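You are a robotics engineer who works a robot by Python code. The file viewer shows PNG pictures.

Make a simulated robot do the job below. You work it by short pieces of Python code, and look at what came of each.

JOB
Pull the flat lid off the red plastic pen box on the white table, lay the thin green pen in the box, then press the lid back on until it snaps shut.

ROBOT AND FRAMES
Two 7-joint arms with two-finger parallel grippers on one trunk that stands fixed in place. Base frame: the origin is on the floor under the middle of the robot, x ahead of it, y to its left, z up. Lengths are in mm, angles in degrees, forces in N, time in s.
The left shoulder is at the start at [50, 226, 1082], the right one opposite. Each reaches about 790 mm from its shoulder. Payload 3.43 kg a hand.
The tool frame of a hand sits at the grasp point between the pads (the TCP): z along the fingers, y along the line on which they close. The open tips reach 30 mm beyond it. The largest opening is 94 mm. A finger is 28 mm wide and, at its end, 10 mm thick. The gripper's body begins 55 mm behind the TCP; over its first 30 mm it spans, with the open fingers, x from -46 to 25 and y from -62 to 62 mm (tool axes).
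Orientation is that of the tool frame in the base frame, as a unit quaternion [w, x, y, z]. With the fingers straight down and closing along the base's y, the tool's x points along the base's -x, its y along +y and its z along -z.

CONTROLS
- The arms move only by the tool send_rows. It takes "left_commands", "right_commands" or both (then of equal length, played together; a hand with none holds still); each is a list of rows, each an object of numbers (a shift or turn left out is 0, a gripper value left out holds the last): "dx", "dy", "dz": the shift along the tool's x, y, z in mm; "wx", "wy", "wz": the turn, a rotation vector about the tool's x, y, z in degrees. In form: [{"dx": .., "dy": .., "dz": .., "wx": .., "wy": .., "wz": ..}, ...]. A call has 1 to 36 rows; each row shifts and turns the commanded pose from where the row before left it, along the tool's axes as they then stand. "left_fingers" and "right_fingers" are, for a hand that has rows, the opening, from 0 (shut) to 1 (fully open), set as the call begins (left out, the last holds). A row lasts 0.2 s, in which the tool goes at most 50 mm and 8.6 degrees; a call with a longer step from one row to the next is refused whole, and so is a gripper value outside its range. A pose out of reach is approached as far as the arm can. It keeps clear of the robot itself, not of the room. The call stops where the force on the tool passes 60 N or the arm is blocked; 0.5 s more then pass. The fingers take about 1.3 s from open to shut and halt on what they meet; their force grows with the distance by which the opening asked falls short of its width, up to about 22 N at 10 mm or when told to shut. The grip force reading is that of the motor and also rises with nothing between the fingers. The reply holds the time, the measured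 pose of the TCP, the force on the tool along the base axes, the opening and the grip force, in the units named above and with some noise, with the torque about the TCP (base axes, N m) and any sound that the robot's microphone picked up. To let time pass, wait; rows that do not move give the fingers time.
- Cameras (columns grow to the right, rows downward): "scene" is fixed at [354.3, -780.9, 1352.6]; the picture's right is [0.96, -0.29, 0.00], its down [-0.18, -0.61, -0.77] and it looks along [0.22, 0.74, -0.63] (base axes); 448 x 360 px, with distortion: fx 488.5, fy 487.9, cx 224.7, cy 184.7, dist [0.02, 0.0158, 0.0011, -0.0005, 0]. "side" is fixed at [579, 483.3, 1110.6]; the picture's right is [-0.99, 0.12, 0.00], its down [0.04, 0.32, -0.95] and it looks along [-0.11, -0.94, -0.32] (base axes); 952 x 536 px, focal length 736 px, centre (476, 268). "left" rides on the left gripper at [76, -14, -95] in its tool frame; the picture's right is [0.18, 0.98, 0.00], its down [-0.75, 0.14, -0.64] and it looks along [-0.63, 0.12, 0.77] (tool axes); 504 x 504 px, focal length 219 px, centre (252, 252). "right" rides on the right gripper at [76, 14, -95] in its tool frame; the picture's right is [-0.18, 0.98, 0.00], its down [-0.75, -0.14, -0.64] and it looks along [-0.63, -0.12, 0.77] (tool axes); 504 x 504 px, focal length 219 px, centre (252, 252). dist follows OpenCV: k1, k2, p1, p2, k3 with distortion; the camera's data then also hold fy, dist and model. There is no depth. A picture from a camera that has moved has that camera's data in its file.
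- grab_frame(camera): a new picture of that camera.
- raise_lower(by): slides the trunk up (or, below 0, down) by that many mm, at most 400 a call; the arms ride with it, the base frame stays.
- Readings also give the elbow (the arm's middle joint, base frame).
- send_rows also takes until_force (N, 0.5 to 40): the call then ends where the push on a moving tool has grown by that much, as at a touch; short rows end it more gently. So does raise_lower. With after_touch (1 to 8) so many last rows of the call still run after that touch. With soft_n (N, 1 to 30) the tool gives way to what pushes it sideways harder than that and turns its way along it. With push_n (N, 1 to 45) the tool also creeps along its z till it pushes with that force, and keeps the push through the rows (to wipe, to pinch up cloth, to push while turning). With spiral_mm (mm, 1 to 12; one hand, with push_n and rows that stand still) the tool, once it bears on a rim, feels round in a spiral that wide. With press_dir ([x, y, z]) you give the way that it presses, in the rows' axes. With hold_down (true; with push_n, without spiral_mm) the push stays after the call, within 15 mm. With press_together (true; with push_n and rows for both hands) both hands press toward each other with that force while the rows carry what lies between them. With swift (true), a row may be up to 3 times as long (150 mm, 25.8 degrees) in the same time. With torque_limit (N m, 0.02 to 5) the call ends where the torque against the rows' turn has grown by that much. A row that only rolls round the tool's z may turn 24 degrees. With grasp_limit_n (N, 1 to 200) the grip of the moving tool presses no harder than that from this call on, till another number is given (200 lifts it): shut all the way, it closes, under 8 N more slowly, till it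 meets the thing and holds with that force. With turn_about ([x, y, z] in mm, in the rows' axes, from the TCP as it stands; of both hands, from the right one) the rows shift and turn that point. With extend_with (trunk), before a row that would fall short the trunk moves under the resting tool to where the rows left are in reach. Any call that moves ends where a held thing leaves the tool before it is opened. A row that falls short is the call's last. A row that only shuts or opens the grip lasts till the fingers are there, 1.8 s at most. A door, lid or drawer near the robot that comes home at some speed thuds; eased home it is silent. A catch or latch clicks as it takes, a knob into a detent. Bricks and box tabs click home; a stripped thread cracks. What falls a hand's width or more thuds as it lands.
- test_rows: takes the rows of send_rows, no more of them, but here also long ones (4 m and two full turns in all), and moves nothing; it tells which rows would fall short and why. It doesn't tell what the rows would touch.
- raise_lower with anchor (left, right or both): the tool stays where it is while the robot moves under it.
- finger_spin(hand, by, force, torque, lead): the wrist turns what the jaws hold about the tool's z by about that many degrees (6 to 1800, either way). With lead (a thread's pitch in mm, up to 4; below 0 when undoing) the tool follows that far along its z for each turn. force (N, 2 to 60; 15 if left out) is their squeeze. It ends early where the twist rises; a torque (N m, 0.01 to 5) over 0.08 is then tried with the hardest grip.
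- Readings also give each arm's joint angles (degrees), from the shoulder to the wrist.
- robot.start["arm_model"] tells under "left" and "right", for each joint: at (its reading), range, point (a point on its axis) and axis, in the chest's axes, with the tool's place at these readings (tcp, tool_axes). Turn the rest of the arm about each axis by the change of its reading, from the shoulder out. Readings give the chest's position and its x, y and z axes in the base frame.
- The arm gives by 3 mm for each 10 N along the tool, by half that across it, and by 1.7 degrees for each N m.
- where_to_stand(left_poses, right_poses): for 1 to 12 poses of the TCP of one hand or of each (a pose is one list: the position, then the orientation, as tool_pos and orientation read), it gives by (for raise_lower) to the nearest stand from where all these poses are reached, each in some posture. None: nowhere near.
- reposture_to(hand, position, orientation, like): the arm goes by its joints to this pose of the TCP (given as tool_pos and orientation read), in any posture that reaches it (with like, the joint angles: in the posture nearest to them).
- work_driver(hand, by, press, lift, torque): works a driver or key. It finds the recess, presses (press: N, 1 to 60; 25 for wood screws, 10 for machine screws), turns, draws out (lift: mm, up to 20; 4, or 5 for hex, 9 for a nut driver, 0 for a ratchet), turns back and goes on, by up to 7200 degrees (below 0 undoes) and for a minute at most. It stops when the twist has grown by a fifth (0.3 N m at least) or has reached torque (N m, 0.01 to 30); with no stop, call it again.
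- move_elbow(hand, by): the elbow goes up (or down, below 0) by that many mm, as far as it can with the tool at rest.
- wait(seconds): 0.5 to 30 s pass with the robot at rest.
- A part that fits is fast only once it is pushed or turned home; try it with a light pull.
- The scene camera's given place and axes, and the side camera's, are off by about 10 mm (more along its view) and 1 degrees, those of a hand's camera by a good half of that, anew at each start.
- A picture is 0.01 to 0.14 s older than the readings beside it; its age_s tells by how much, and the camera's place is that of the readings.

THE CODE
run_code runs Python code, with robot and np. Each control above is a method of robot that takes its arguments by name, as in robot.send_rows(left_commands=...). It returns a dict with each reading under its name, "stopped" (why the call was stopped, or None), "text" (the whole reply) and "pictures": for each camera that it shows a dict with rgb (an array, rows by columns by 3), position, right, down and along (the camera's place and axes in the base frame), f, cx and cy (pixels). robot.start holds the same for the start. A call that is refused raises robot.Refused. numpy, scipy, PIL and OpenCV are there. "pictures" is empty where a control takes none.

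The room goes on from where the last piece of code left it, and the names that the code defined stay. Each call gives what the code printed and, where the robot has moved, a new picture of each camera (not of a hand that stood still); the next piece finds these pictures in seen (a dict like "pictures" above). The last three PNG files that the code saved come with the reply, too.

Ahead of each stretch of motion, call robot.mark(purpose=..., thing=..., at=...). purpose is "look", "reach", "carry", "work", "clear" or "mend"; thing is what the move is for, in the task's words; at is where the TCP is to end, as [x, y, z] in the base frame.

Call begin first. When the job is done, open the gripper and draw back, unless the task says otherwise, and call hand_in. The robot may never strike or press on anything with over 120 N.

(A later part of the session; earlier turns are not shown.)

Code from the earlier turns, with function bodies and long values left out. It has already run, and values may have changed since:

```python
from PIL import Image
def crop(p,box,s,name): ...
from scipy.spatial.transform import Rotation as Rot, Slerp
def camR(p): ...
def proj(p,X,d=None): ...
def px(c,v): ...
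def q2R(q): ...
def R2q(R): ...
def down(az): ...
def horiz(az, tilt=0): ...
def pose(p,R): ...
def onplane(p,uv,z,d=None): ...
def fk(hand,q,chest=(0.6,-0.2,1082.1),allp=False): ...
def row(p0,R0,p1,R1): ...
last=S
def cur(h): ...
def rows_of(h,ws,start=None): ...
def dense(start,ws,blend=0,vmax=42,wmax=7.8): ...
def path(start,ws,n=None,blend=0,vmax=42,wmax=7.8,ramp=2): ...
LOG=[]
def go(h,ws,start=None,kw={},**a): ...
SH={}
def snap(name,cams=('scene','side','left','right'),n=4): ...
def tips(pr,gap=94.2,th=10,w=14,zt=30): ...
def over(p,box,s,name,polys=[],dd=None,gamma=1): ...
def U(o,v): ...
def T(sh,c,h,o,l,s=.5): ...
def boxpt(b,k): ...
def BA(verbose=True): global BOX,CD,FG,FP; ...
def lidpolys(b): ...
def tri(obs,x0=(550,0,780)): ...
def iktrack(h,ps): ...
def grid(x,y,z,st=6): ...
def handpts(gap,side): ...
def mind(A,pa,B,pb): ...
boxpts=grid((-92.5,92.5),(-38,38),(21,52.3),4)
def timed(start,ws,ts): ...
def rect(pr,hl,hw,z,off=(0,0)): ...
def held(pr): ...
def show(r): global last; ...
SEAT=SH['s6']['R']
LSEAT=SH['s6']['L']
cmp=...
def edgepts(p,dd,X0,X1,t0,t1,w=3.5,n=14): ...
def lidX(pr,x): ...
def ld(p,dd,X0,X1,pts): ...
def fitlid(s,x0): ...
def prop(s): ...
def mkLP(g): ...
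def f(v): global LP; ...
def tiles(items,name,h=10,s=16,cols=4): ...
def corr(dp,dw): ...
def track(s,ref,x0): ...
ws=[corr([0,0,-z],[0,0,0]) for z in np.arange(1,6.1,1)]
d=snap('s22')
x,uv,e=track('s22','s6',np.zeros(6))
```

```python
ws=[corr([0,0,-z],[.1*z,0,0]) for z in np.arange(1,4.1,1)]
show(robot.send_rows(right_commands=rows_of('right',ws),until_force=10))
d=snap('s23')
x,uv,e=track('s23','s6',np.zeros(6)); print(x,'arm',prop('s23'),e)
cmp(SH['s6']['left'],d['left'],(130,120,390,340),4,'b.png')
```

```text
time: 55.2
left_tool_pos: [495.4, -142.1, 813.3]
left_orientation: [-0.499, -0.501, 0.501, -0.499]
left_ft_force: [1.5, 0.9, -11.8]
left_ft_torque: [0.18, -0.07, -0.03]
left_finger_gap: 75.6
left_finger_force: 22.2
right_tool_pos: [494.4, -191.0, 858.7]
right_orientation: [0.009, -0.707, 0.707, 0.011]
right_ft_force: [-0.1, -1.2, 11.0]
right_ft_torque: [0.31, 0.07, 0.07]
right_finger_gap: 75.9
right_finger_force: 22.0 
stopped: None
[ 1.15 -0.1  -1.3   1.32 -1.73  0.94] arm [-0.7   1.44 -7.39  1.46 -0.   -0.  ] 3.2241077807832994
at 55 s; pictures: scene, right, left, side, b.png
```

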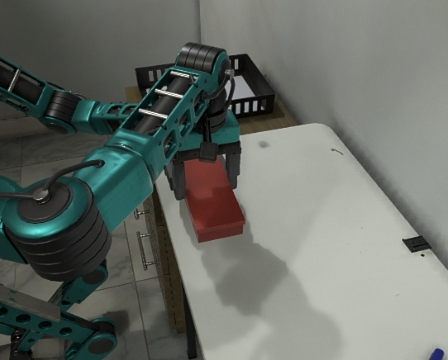

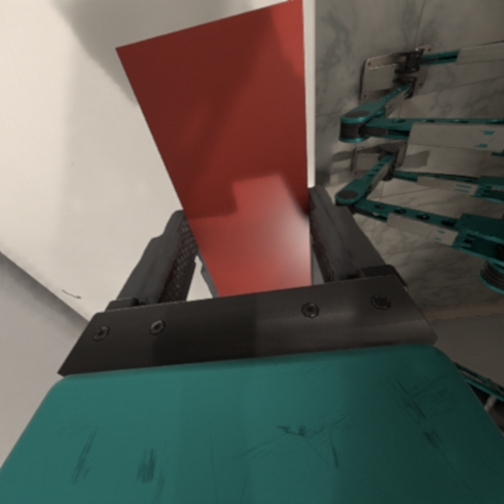

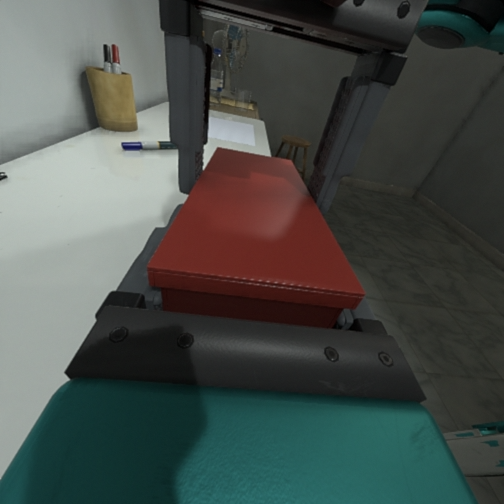

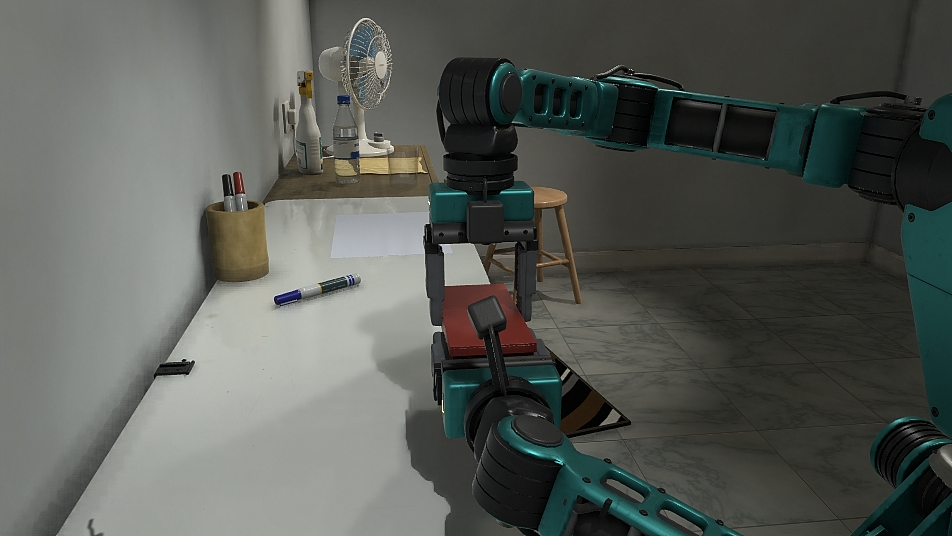

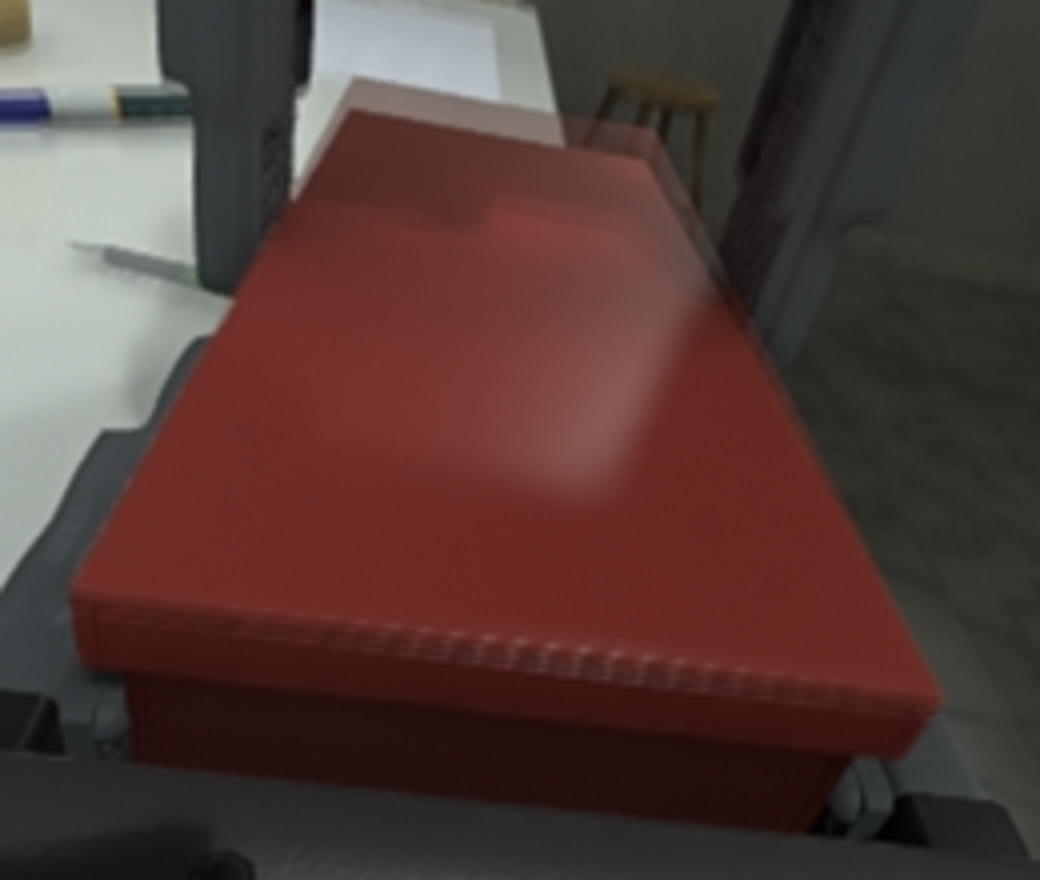

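```python
x,uv,e=track('s23','s6',np.array([0,0,-4,3.3,0,0.])); print(x,e)
Lc=cur('left'); Rc=cur('right')
def boxpose(x,Lc):
    c=SEAT[0]+SEAT[1].apply([0,0,21.2])+x[:3]; R=Rot.from_rotvec(np.radians(x[3:]))*SEAT[1]
    D=Lc[1]*LSEAT[1].inv(); return Lc[0]+D.apply(c-LSEAT[0]),D*R
Bp=boxpose(x,Lc); edge=Bp[0]+Bp[1].apply([[89.7,35.7,31.1],[89.7,-35.7,31.1]]); print(Bp[0],np.degrees((Bp[1]*down(270).inv()).as_rotvec()),edge)
over(d['scene'],(175,185,265,255),10,'a.png',[rect(Bp,89.7,35.7,31.1),rect(Bp,92.2,38.4,0)],CD['scene'],gamma=.7)
ang=13; piv=edge.mean(0); drop=piv[2]-(729.8+4)
def rig(pr,s): D=Rot.from_euler('x',ang*s,degrees=True); return (piv+D.apply(pr[0]-piv)-[0,0,drop*s],D*pr[1])
ss=[0.0,.04,.14,.3,.5,.7,.86,.96,1]; back=[3,4.5,4.5,4.5,4.5,4.5,4.5,4.5,4.5]
Lp=[rig(Lc,s) for s in ss]; Rp=[rig((Rc[0]+Bp[1].apply([0,0,-b]),Rc[1]),s) for s,b in zip(ss,back)]
print(drop,Lp[-1][0],Rp[-1][0],'lowest left',[(a[0]+a[1].apply(handpts(75,-1)))[:,2].min().round() for a in Lp])
print(robot.test_rows(left_commands=rows_of('left',Lp),right_commands=rows_of('right',Rp))['text'])
iktrack('left',Lp[-1:])
```

```text
[ 0.27 -0.47 -3.54  2.51 -0.05 -0.01] 0.5377930775582627
[ 495.83 -190.24  838.42] [ 2.95  0.06 -0.06] [[ 460.01 -278.18  802.77]
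 [ 531.41 -278.25  802.7 ]]
68.93491404194742 [ 495.4  -147.97  774.71] [ 494.4  -207.06  812.28] lowest left [np.float64(768.0), np.float64(767.0), np.float64(764.0), np.float64(760.0), np.float64(755.0), np.float64(750.0), np.float64(746.0), np.float64(744.0), np.float64(743.0)]
every row is in reach
[ 47.   5. -50.  71. 101. -50. 115.] [280. 235. 784.]
at 55 s; pictures: scene, side, a.png
```

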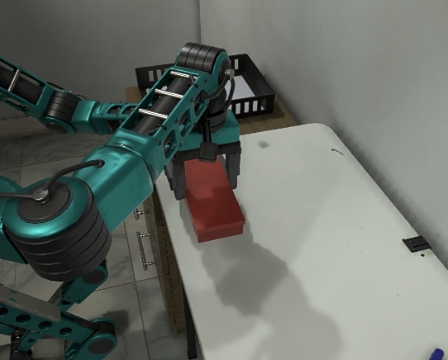

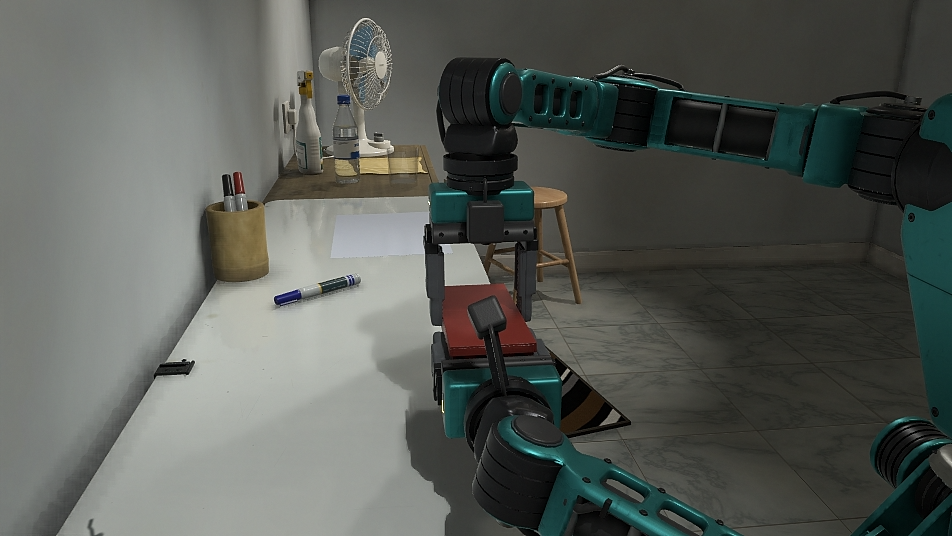

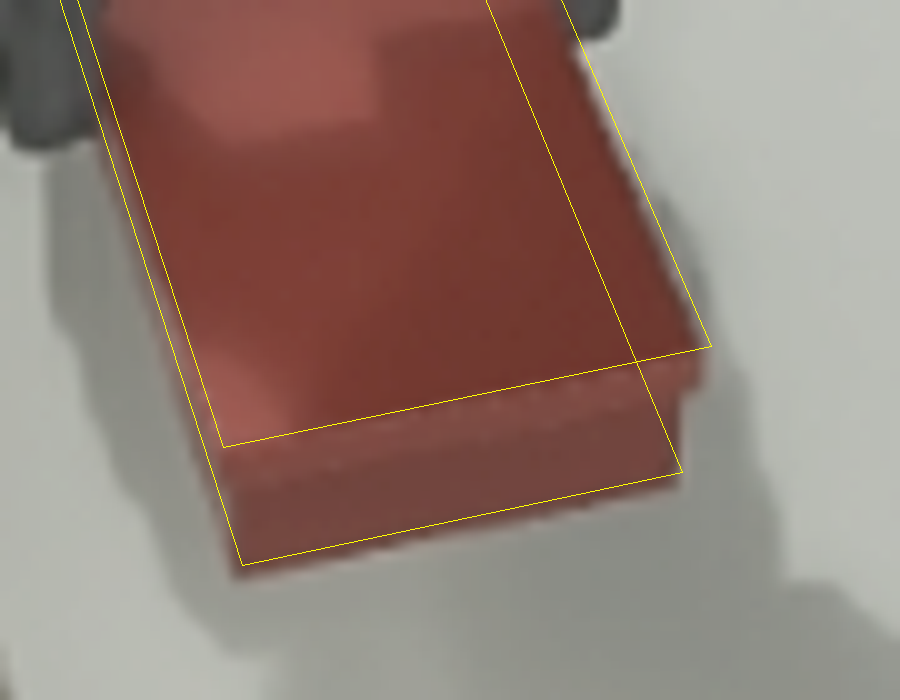

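```python
ang=15; drop=piv[2]-(729.8+3)
Lp=[rig(Lc,s) for s in ss]; Rp=[rig((Rc[0]+Bp[1].apply([0,0,-b]),Rc[1]),s) for s,b in zip(ss,back)]
robot.mark(purpose='carry',thing='red pen box, its free end onto the table to back the press',at=[float(v) for v in Rp[-1][0]])
show(robot.send_rows(left_commands=rows_of('left',Lp),right_commands=rows_of('right',Rp)))
d=snap('s24')
x,uv,e=track('s24','s6',x); print(x,e)
Bq=boxpose(x,cur('left')); print(Bq[0]+Bq[1].apply([[89.7,35.7,31.1],[89.7,-35.7,31.1]]))
over(d['scene'],(175,205,275,295),10,'a.png',[rect(Bq,89.7,35.7,31.1),rect(Bq,92.2,38.4,0)],CD['scene'],gamma=.7)
```

```text
time: 57.4
left_tool_pos: [495.8, -150.3, 780.2]
left_orientation: [-0.43, -0.561, 0.563, -0.429]
left_ft_force: [-1.2, 2.2, -5.3]
left_ft_torque: [0.04, -0.01, 0.02]
left_finger_gap: 75.4
left_finger_force: 22.1
right_tool_pos: [495.2, -210.0, 812.5]
right_orientation: [0.103, -0.699, 0.7, 0.104]
right_ft_force: [-0.8, -0.8, 5.2]
right_ft_torque: [0.27, -0.02, 0.03]
right_finger_gap: 76.2
right_finger_force: 21.5 
stopped: None
[ 0.11 -1.3  -4.28  3.38 -0.48  0.16] 0.6014774253361566
[[ 460.4  -278.66  732.45]
 [ 531.8  -278.89  732.97]]
at 57 s; pictures: scene, right, left, side, a.png
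```

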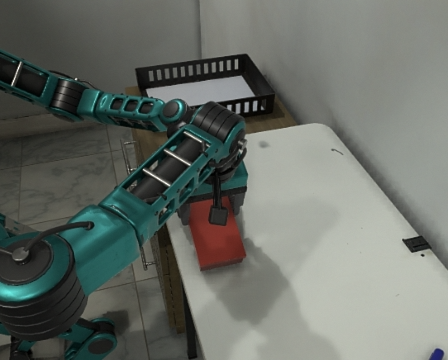

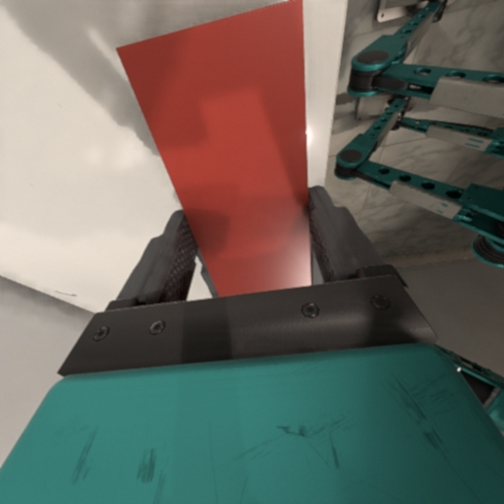

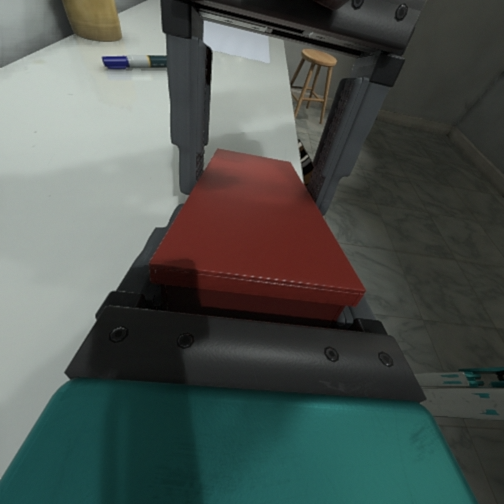

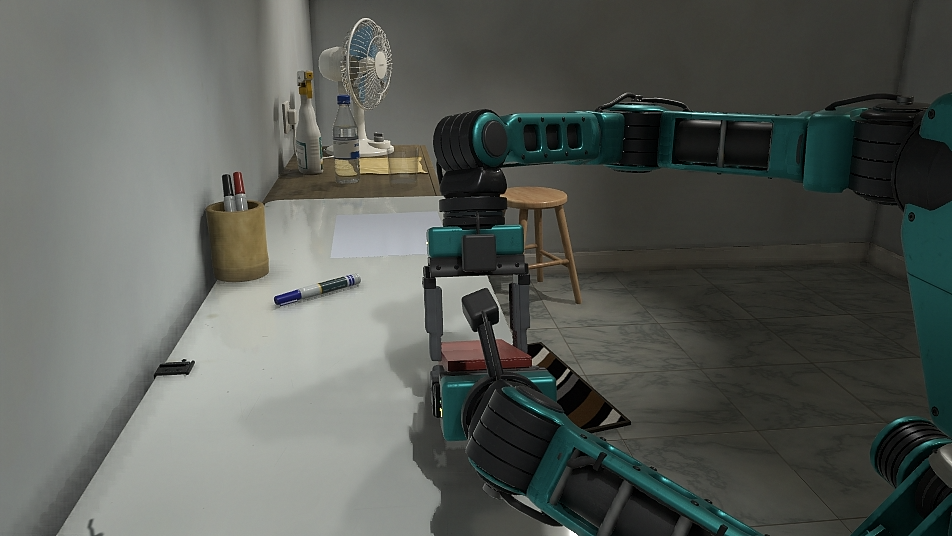

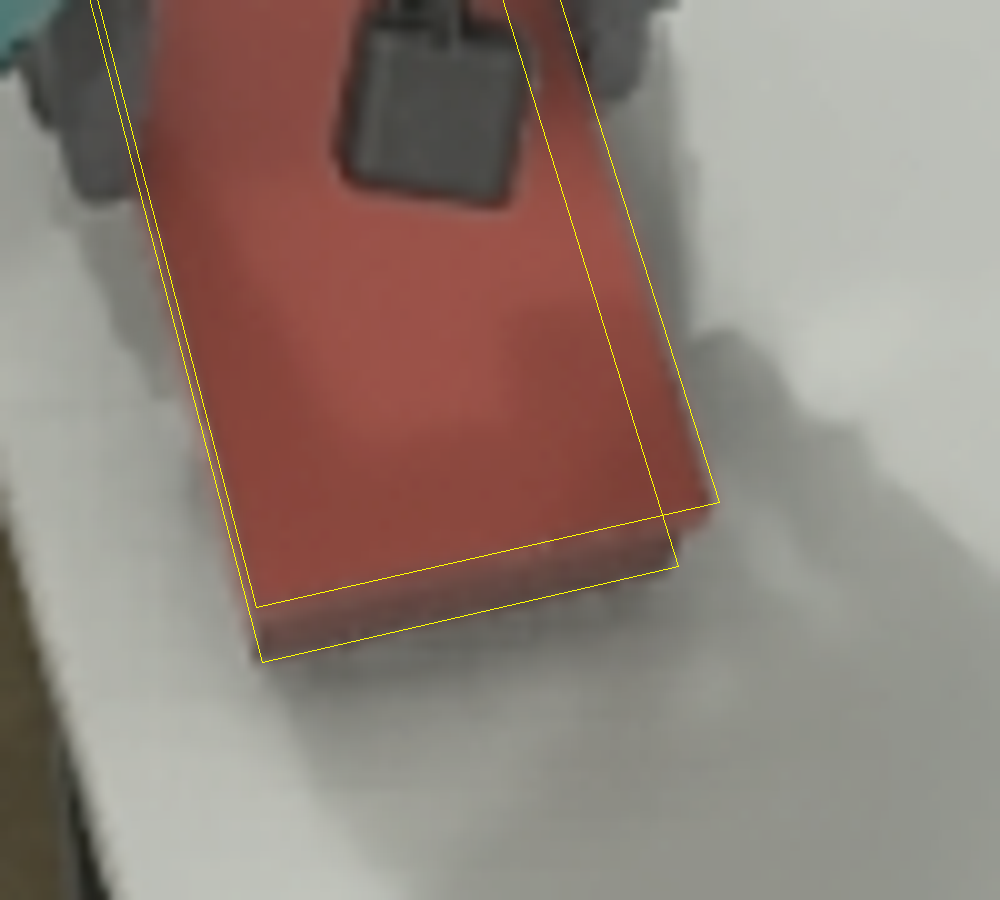

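```python
Lc=cur('left')
Lp=[(Lc[0]-[0,0,4*s],Lc[1]) for s in (.4,.75,1)]; Rp=[corr([0,0,-4*s],[.6*s,0,0]) for s in (.4,.75,1)]
show(robot.send_rows(left_commands=rows_of('left',Lp),right_commands=rows_of('right',Rp)))
nrm=Bq[1].apply([0,0,1])
robot.mark(purpose='work',thing='press the flat lid until it snaps shut',at=[float(v) for v in cur('right')[0]+3*nrm])
ws=[corr(nrm*z,[0,0,0]) for z in np.arange(1,7.1,1)]
show(robot.send_rows(right_commands=rows_of('right',ws),until_force=16))
d=snap('s25')
x,uv,e=track('s25','s6',x*.7); print(x,e)
over(d['left'],(100,60,420,340),3,'a.png',[],CD['left'],gamma=.6)
```

```text
time: 58.4
left_tool_pos: [495.5, -150.2, 778.8]
left_orientation: [-0.431, -0.56, 0.562, -0.431]
left_ft_force: [1.2, 0.0, -3.8]
left_ft_torque: [-0.03, 0.0, 0.02]
left_finger_gap: 75.4
left_finger_force: 22.3
right_tool_pos: [495.1, -210.3, 811.1]
right_orientation: [0.102, -0.699, 0.701, 0.103]
right_ft_force: [-0.2, -0.2, 8.6]
right_ft_torque: [-0.14, -0.01, -0.01]
right_finger_gap: 76.2
right_finger_force: 21.2 
stopped: None
time: 60.1
left_tool_pos: [494.6, -150.2, 777.2]
left_orientation: [-0.432, -0.559, 0.559, -0.434]
left_ft_force: [1.7, 1.0, -5.8]
left_ft_torque: [-0.36, -0.03, 0.05]
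left_finger_gap: 75.4
left_finger_force: 22.2
right_tool_pos: [496.3, -209.8, 808.6]
right_orientation: [0.103, -0.7, 0.7, 0.102]
right_ft_force: [-2.7, -1.9, 17.4]
right_ft_torque: [-0.1, 0.11, 0.04]
right_finger_gap: 76.2
right_finger_force: 21.8
heard: snap 
stopped: None
[ 0.09 -0.89 -5.39  3.55 -0.57  0.18] 0.7798275056267698
at 60 s; pictures: scene, right, left, side, a.png
```

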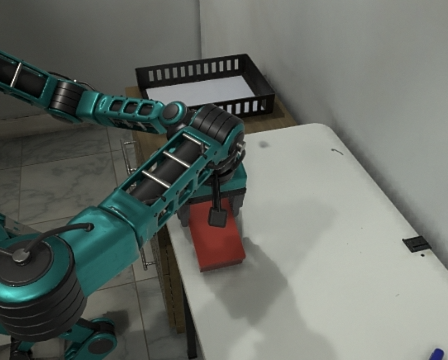

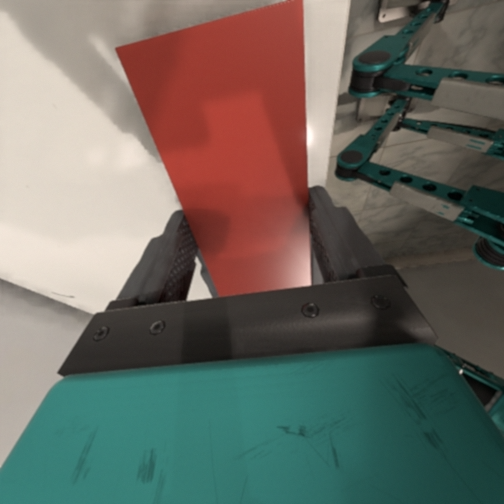

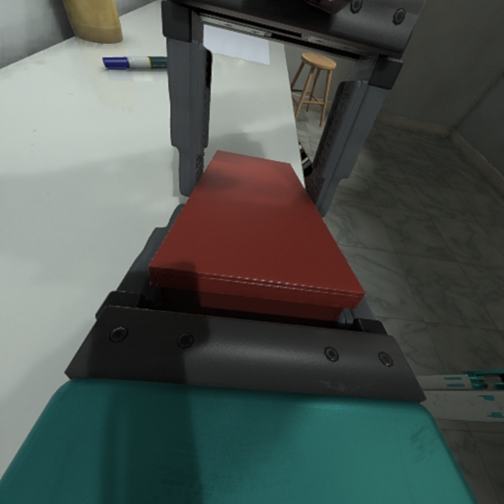

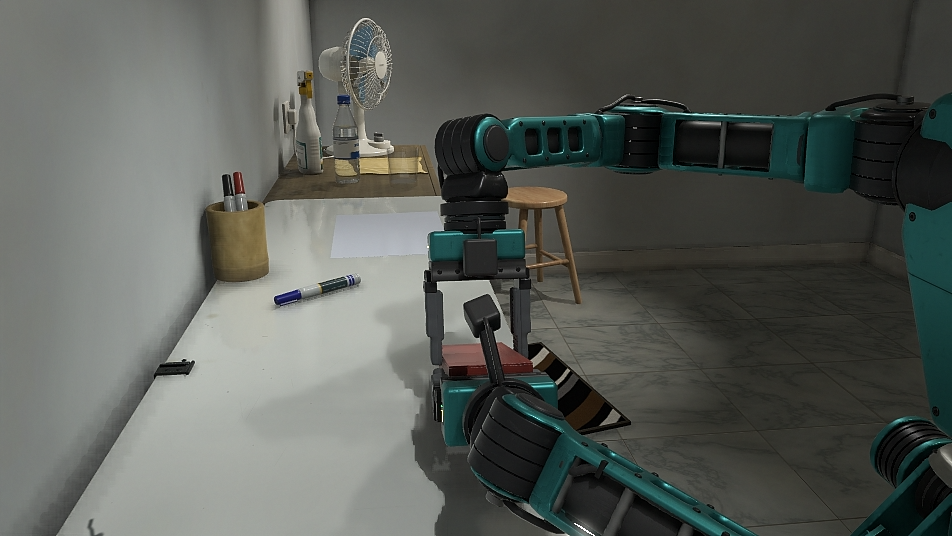

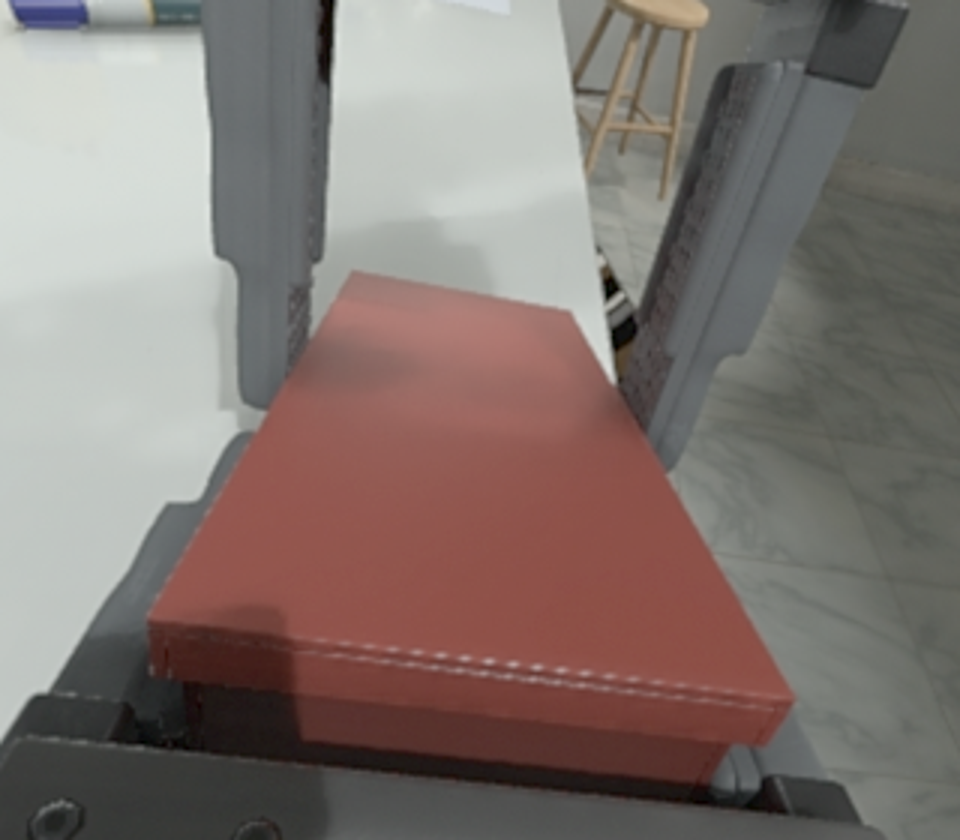

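```python
robot.mark(purpose='work',thing='check the flat lid with a light pull',at=[float(v) for v in cur('right')[0]-5*nrm])
ws=[corr(-nrm*z,[0,0,0]) for z in (3,6,8,9.5)]
show(robot.send_rows(right_commands=rows_of('right',ws)+[{},{}]))
```

```text
time: 61.4
left_tool_pos: [495.1, -152.5, 777.4]
left_orientation: [0.43, 0.562, -0.561, 0.431]
left_ft_force: [-0.4, -3.0, -1.8]
left_mean force: [-0.23, -2.74, -1.88]
left_ft_torque: [0.0, -0.01, 0.03]
left_finger_gap: 75.4
left_finger_force: 22.2
right_tool_pos: [494.4, -210.4, 808.4]
right_orientation: [0.104, -0.699, 0.7, 0.106]
right_ft_force: [0.1, 2.3, 1.7]
right_mean force: [-0.04, 2.27, 2.14]
right_ft_torque: [0.2, -0.03, -0.02]
right_finger_gap: 76.2
right_finger_force: 21.9 
stopped: None
at 61 s; pictures: scene, side
```

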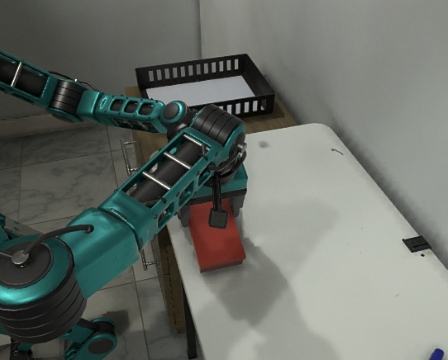

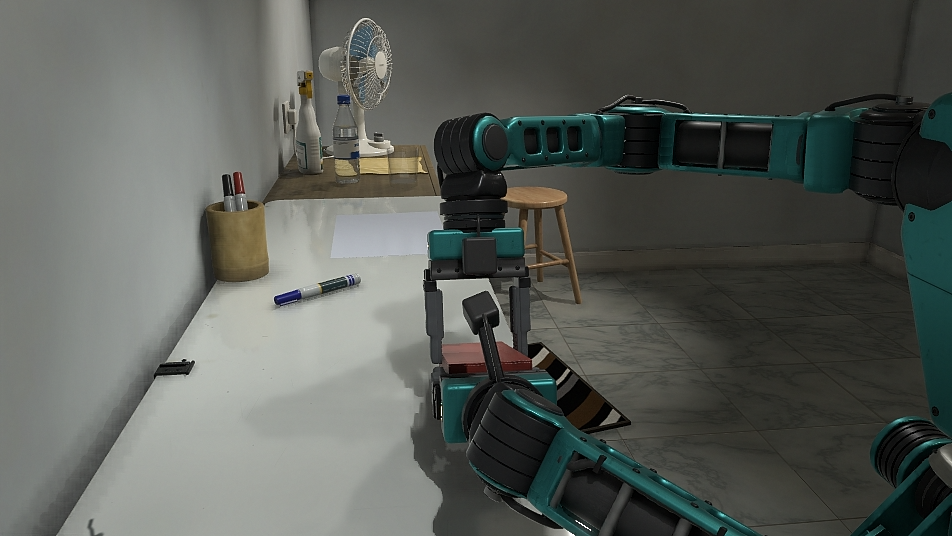

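```python
ws=[corr(-nrm*z+[0,.3*z,0],[0,0,0]) for z in (1.3,2.6)]
show(robot.send_rows(right_commands=rows_of('right',ws)+[{},{}]))
d=snap('s26')
x,uv,e=track('s26','s6',x); print(x,e)
Bq=boxpose(x,cur('left')); print(Bq[0],np.degrees((Bq[1]*down(270).inv()).as_rotvec()),np.degrees((cur('right')[1]*down(270).inv()).as_rotvec()))
```

```text
time: 62.3
left_tool_pos: [494.4, -152.3, 779.6]
left_orientation: [-0.432, -0.56, 0.561, -0.43]
left_ft_force: [-0.2, -2.5, -0.9]
left_mean force: [-0.26, -3.37, -0.39]
left_ft_torque: [-0.01, 0.05, -0.01]
left_finger_gap: 75.4
left_finger_force: 21.9
right_tool_pos: [495.5, -211.1, 810.2]
right_orientation: [0.104, -0.699, 0.7, 0.105]
right_ft_force: [0.0, 3.4, 0.5]
right_mean force: [0.38, 3.14, 0.36]
right_ft_torque: [0.11, -0.08, -0.03]
right_finger_gap: 76.2
right_finger_force: 22.1 
stopped: None
[ 0.12 -0.79 -5.33  3.5  -0.46  0.14] 0.7264923742378073
[ 494.56 -205.07  789.91] [18.6  -0.32 -0.14] [16.99  0.08 -0.08]
at 62 s; pictures: scene, side
```

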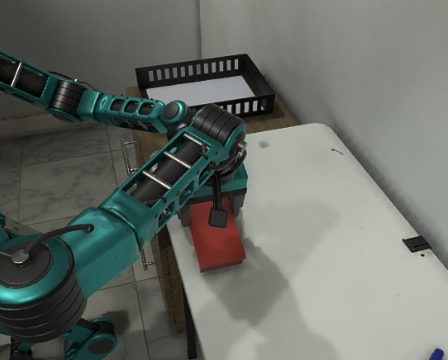

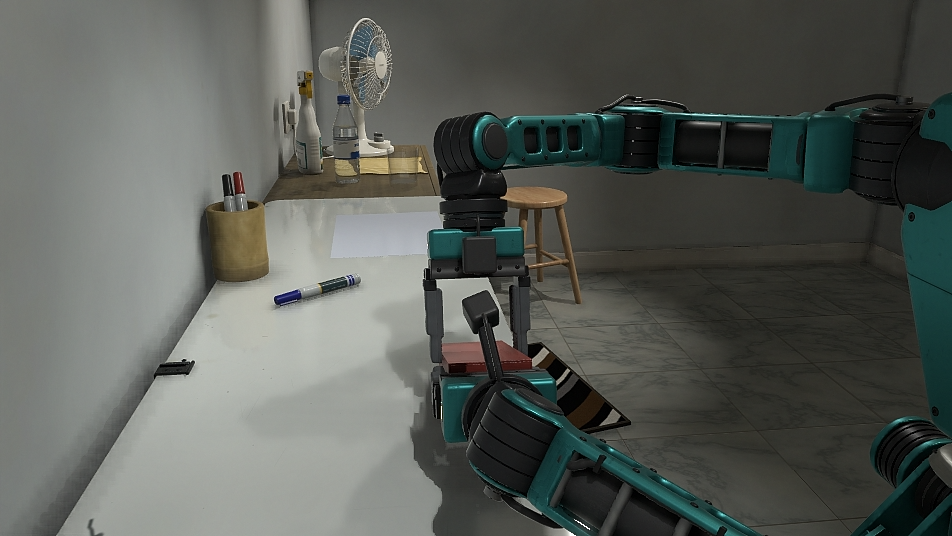

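```python
ws=[corr(-nrm*z+[0,.5*z,0],[0,0,0]) for z in (1.3,2.6)]
show(robot.send_rows(right_commands=rows_of('right',ws)+[{},{}]))
d=snap('s27'); x1,uv,e=track('s27','s6',x); pull=float(np.dot(last['right_mean force'],nrm)); print('pull',pull,x1-x)
if pull>1.2 and abs(x1[2]-x[2])<.6 and 'pop' not in last['text']:
    robot.mark(purpose='clear',thing='body of the red pen box',at=[485,-40,835])
    show(robot.send_rows(left_commands=[{}],left_fingers=1))
    d=snap('s28')
    over(d['left'],(100,60,420,340),3,'a.png',[],CD['left'],gamma=.6)
```

```text
time: 63.2
left_tool_pos: [494.5, -152.1, 781.6]
left_orientation: [-0.433, -0.558, 0.561, -0.432]
left_ft_force: [-1.3, -2.5, 2.8]
left_mean force: [-1.24, -2.65, 2.08]
left_ft_torque: [-0.07, 0.04, -0.02]
left_finger_gap: 75.4
left_finger_force: 22.5
right_tool_pos: [493.8, -211.2, 812.3]
right_orientation: [0.104, -0.698, 0.701, 0.103]
right_ft_force: [1.8, 2.8, -3.4]
right_mean force: [1.48, 2.87, -2.95]
right_ft_torque: [0.09, -0.12, -0.03]
right_finger_gap: 76.2
right_finger_force: 21.8 
stopped: None
pull 3.7298693251107697 [-0.06 -0.07 -0.02  0.04 -0.12  0.03]
time: 64.2
left_tool_pos: [494.6, -152.5, 781.2]
left_orientation: [-0.434, -0.558, 0.561, -0.431]
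left_ft_force: [-0.3, -0.1, -0.1]
left_mean force: [-0.48, -0.63, 0.3]
left_ft_torque: [-0.01, 0.01, 0.03]
left_finger_gap: 94.1
left_finger_force: 0.1
right_tool_pos: [494.1, -212.4, 814.7]
right_orientation: [0.102, -0.698, 0.701, 0.103]
right_ft_force: [-0.1, 1.2, -0.4]
right_mean force: [0.42, 0.38, -0.82]
right_ft_torque: [-0.04, 0.04, 0.0]
right_finger_gap: 76.2
right_finger_force: 21.8 
stopped: None
at 64 s; pictures: scene, right, left, side, a.png
```

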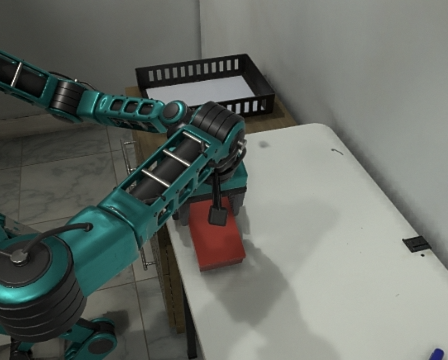

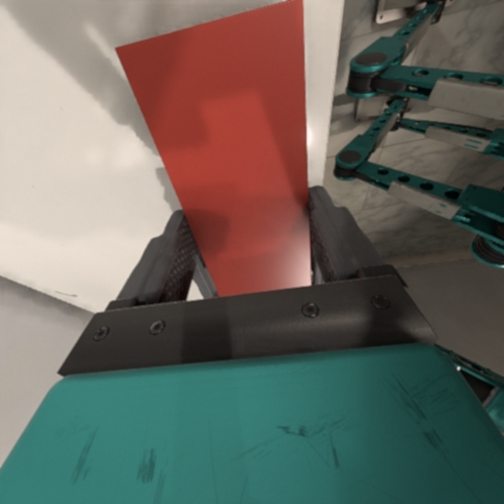

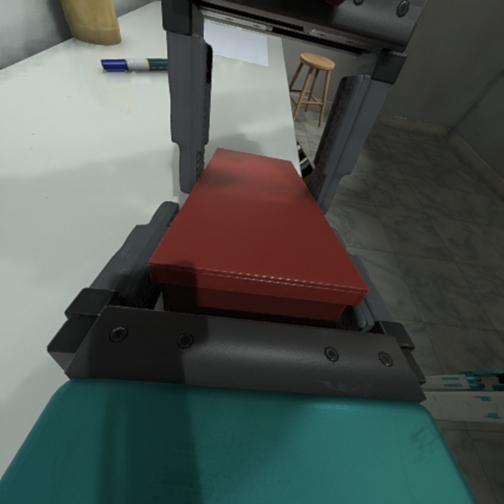

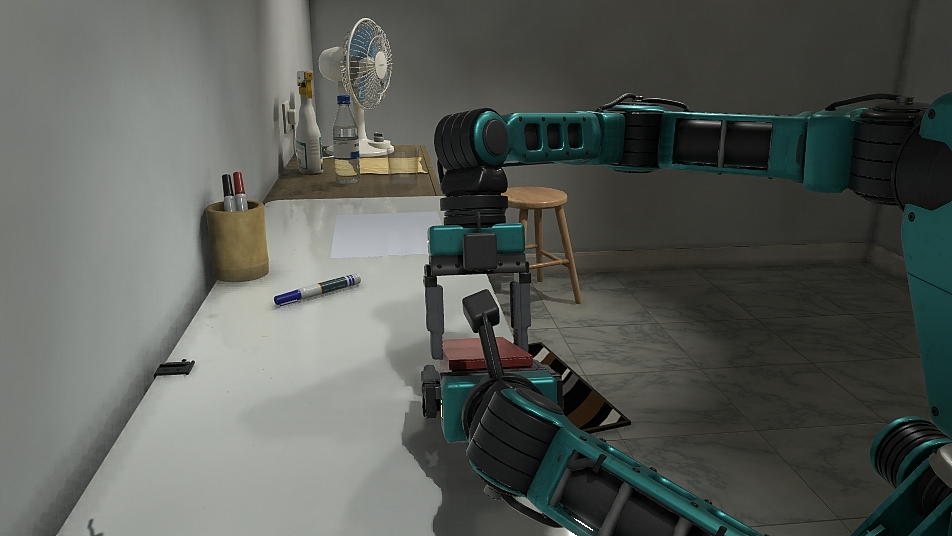

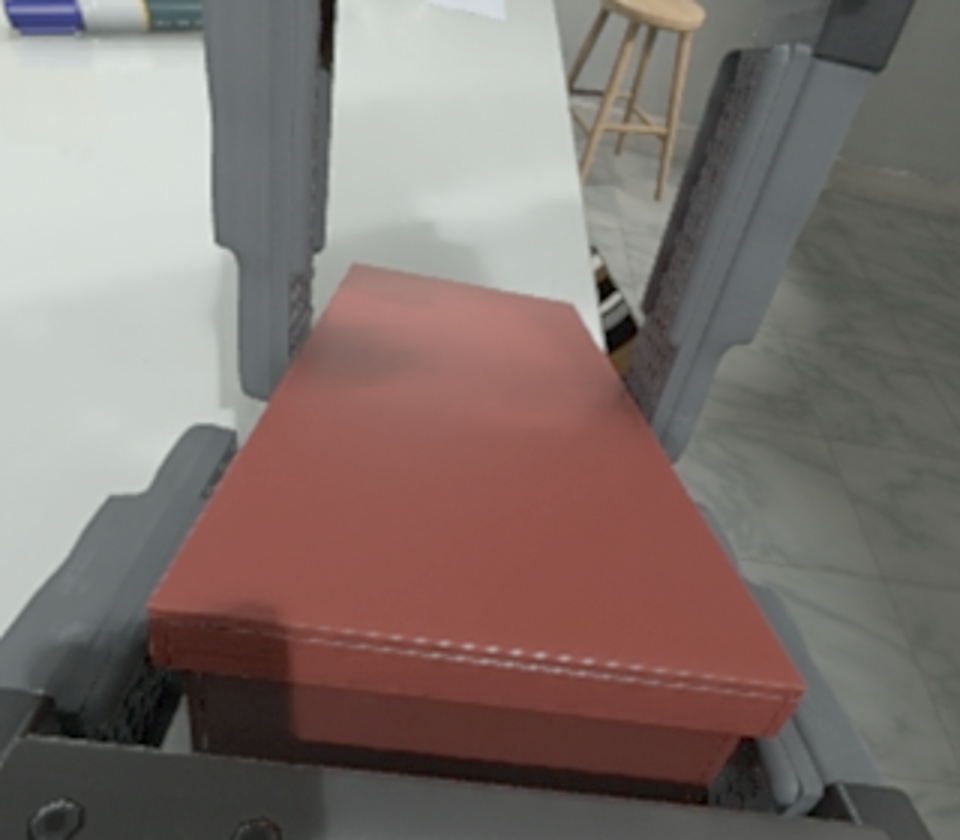

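```python
Lc=cur('left'); Rc=cur('right'); Rf=Rot.from_euler('x',-1.7,degrees=True)*down(270.2)
Lp=path(Lc,[(Lc[0]+Lc[1].apply([-2,0,-100]),Lc[1]),([470,-15,850],Lc[1])],n=8,blend=.2)
Rp=timed(Rc,[(Rc[0]+[0,-2,9],Rc[1]),([610,-203,822],Rf),([628,-200.5,791],Rf)],[4,11,14])
Lp+=[Lp[-1]]*6
ds=[mind(handpts(94,-1),a,np.r_[handpts(76,1),boxpts],b) for a,b in zip(Lp,Rp)]; print(np.round(ds),[(b[0]+b[1].apply(boxpts))[:,2].min().round() for b in Rp])
t=robot.test_rows(left_commands=rows_of('left',Lp),right_commands=rows_of('right',Rp))['text']; print(t)
if min(ds)>4 and min(ds[3:])>8 and t.startswith('every'):
    robot.mark(purpose='carry',thing='closed red pen box, back to its place on the table',at=[628,-200.5,783])
    show(robot.send_rows(left_commands=rows_of('left',Lp),right_commands=rows_of('right',Rp)))
    show(robot.send_rows(right_commands=rows_of('right',[corr([0,0,-z],[0,0,0]) for z in (3,5,6.5,8,9.5,11,12.5)]),until_force=2.5))
```

```text
[  9.   9.   9.  12.  34.  55.  71.  75.  76.  82.  89.  96. 106. 111.] [np.float64(739.0), np.float64(742.0), np.float64(746.0), np.float64(747.0), np.float64(750.0), np.float64(754.0), np.float64(758.0), np.float64(761.0), np.float64(765.0), np.float64(769.0), np.float64(767.0), np.float64(759.0), np.float64(744.0), np.float64(736.0)]
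every row is in reach
time: 67.4
left_tool_pos: [470.5, -14.7, 847.2]
left_orientation: [-0.431, -0.559, 0.563, -0.43]
left_ft_force: [0.1, -0.4, 0.0]
left_ft_torque: [-0.02, 0.0, 0.01]
left_finger_gap: 94.1
left_finger_force: 0.0
right_tool_pos: [628.1, -199.1, 789.9]
right_orientation: [0.009, 0.708, -0.706, 0.011]
right_ft_force: [1.0, 0.7, -0.7]
right_ft_torque: [0.0, 0.03, 0.01]
right_finger_gap: 76.2
right_finger_force: 21.8 
stopped: None
time: 69.0
left_tool_pos: [470.3, -14.7, 847.2]
left_orientation: [-0.43, -0.56, 0.563, -0.43]
left_ft_force: [0.8, -0.1, 0.2]
left_ft_torque: [-0.03, 0.01, 0.0]
left_finger_gap: 94.1
left_finger_force: 0.0
right_tool_pos: [629.1, -199.0, 782.3]
right_orientation: [0.01, 0.708, -0.706, 0.011]
right_ft_force: [-0.7, 1.1, 0.1]
right_ft_torque: [-0.09, 0.0, 0.01]
right_finger_gap: 76.2
right_finger_force: 21.7
stopped in row 6 (right hand): the force on the tool changed by as much as was asked; the commanded pose now lies on the row's line, as far along as the tool got 
stopped: stopped in row 6 (right hand): the force on the tool changed by as much as was asked; the commanded pose now lies on the row's line, as far along as the tool got
at 69 s; pictures: scene, right, left, side
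```

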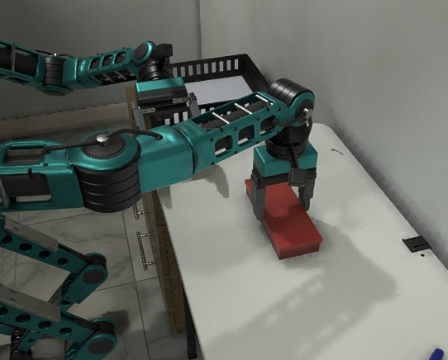

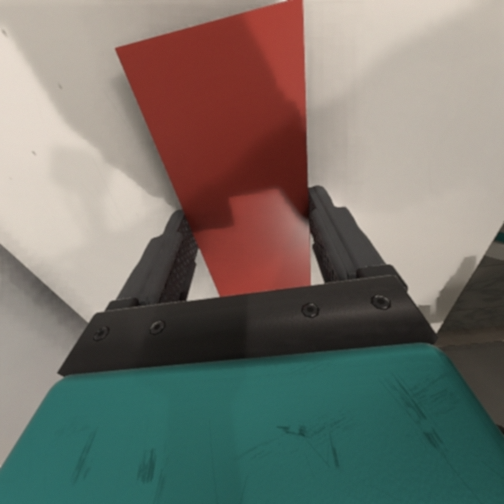

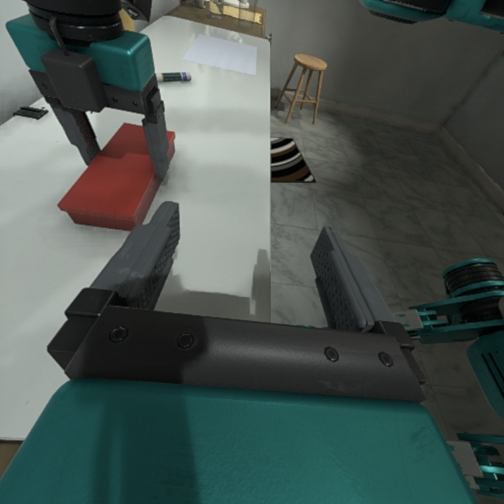

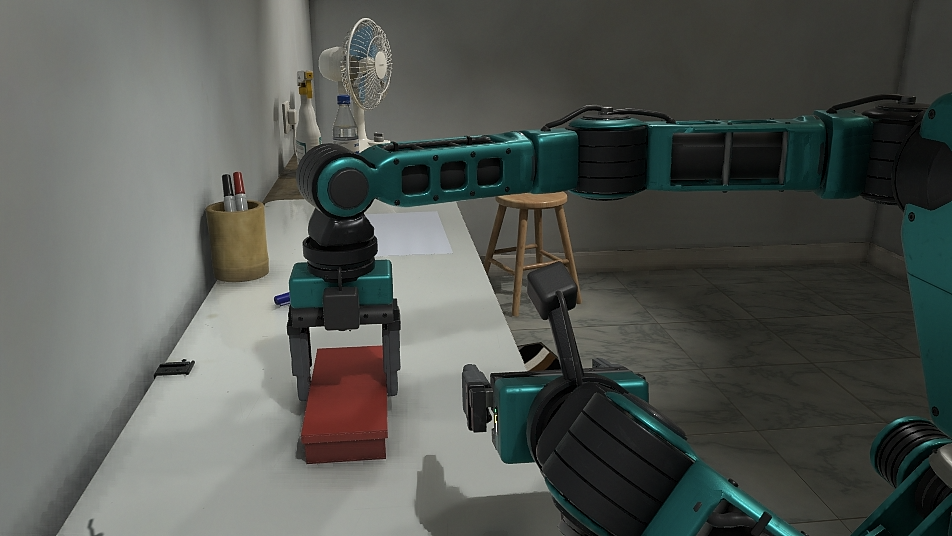

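```python
robot.mark(purpose='clear',thing='closed red pen box',at=[540,-250,915])
show(robot.send_rows(right_commands=[{}],right_fingers=1))
go('right',[([628,-199,845],down(270)),([540,-250,915],down(270))],blend=.4)
d=snap('s29')
ims=[Image.fromarray((255*(SH[s]['side']['rgb']/255.)**.7).astype(np.uint8)).crop((290,335,400,475)).resize((660,840),Image.BICUBIC) for s in ('s0','s29')]
W=Image.new('RGB',(1320,840)); [W.paste(im,(i*660,0)) for i,im in enumerate(ims)]; W.save('a.png')
print([ (r['time'],l) for r in LOG for l in r['text'].split('\n') if 'heard' in l])
```

```text
time: 69.7
left_tool_pos: [470.4, -14.7, 847.3]
left_orientation: [-0.43, -0.56, 0.563, -0.429]
left_ft_force: [-0.5, 0.6, -0.4]
left_mean force: [0.45, 0.13, 0.14]
left_ft_torque: [0.02, -0.04, -0.04]
left_finger_gap: 94.1
left_finger_force: 0.0
right_tool_pos: [629.1, -199.0, 782.3]
right_orientation: [0.01, 0.708, -0.706, 0.011]
right_ft_force: [-0.4, -0.3, -1.0]
right_mean force: [0.39, 0.12, -0.4]
right_ft_torque: [0.04, -0.02, -0.01]
right_finger_gap: 93.9
right_finger_force: 0.1 
stopped: None
time: 71.5
left_tool_pos: [470.4, -14.8, 847.2]
left_orientation: [-0.43, -0.56, 0.563, -0.429]
left_ft_force: [0.4, -0.3, -1.0]
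left_ft_torque: [0.03, -0.01, 0.0]
left_finger_gap: 94.1
left_finger_force: 0.0
right_tool_pos: [538.7, -251.0, 916.0]
right_orientation: [0.002, 0.708, -0.706, -0.002]
right_ft_force: [0.4, 0.2, -0.5]
right_ft_torque: [-0.02, 0.01, 0.01]
right_finger_gap: 93.9
right_finger_force: 0.0 
stopped: None
[(20.9, 'heard: pop'), (60.1, 'heard: snap')]
at 71 s; pictures: scene, right, side, a.png
```

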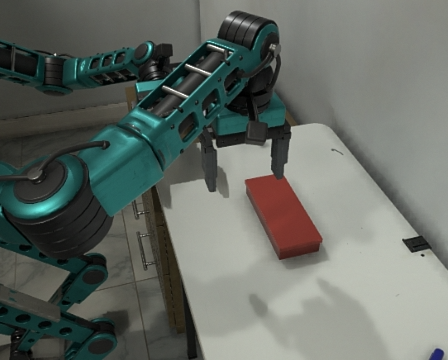

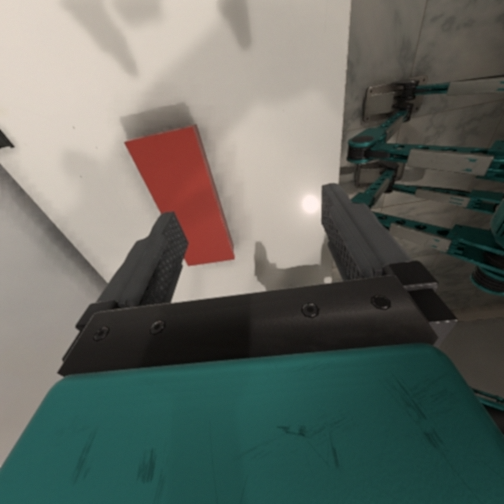

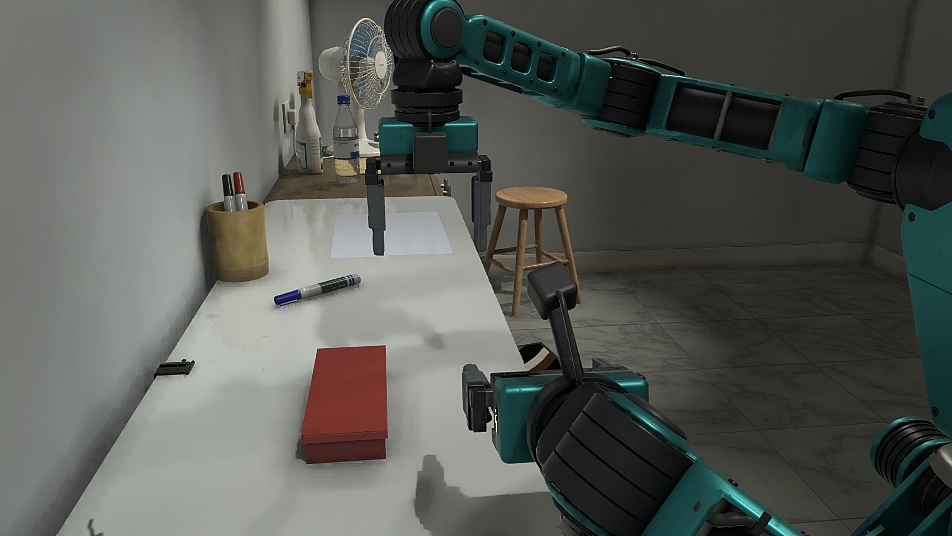

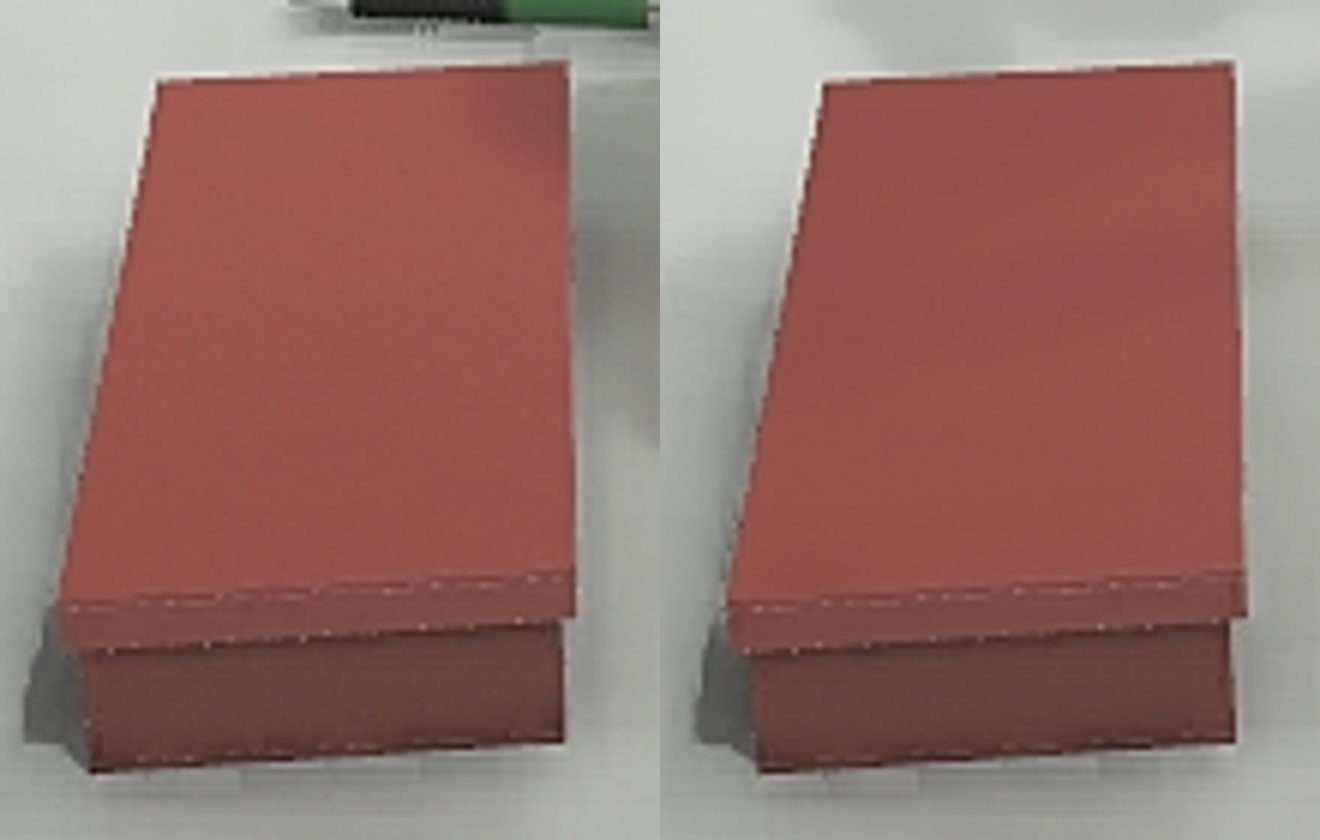

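Request:
hand_in()

```text
Handed in.
```

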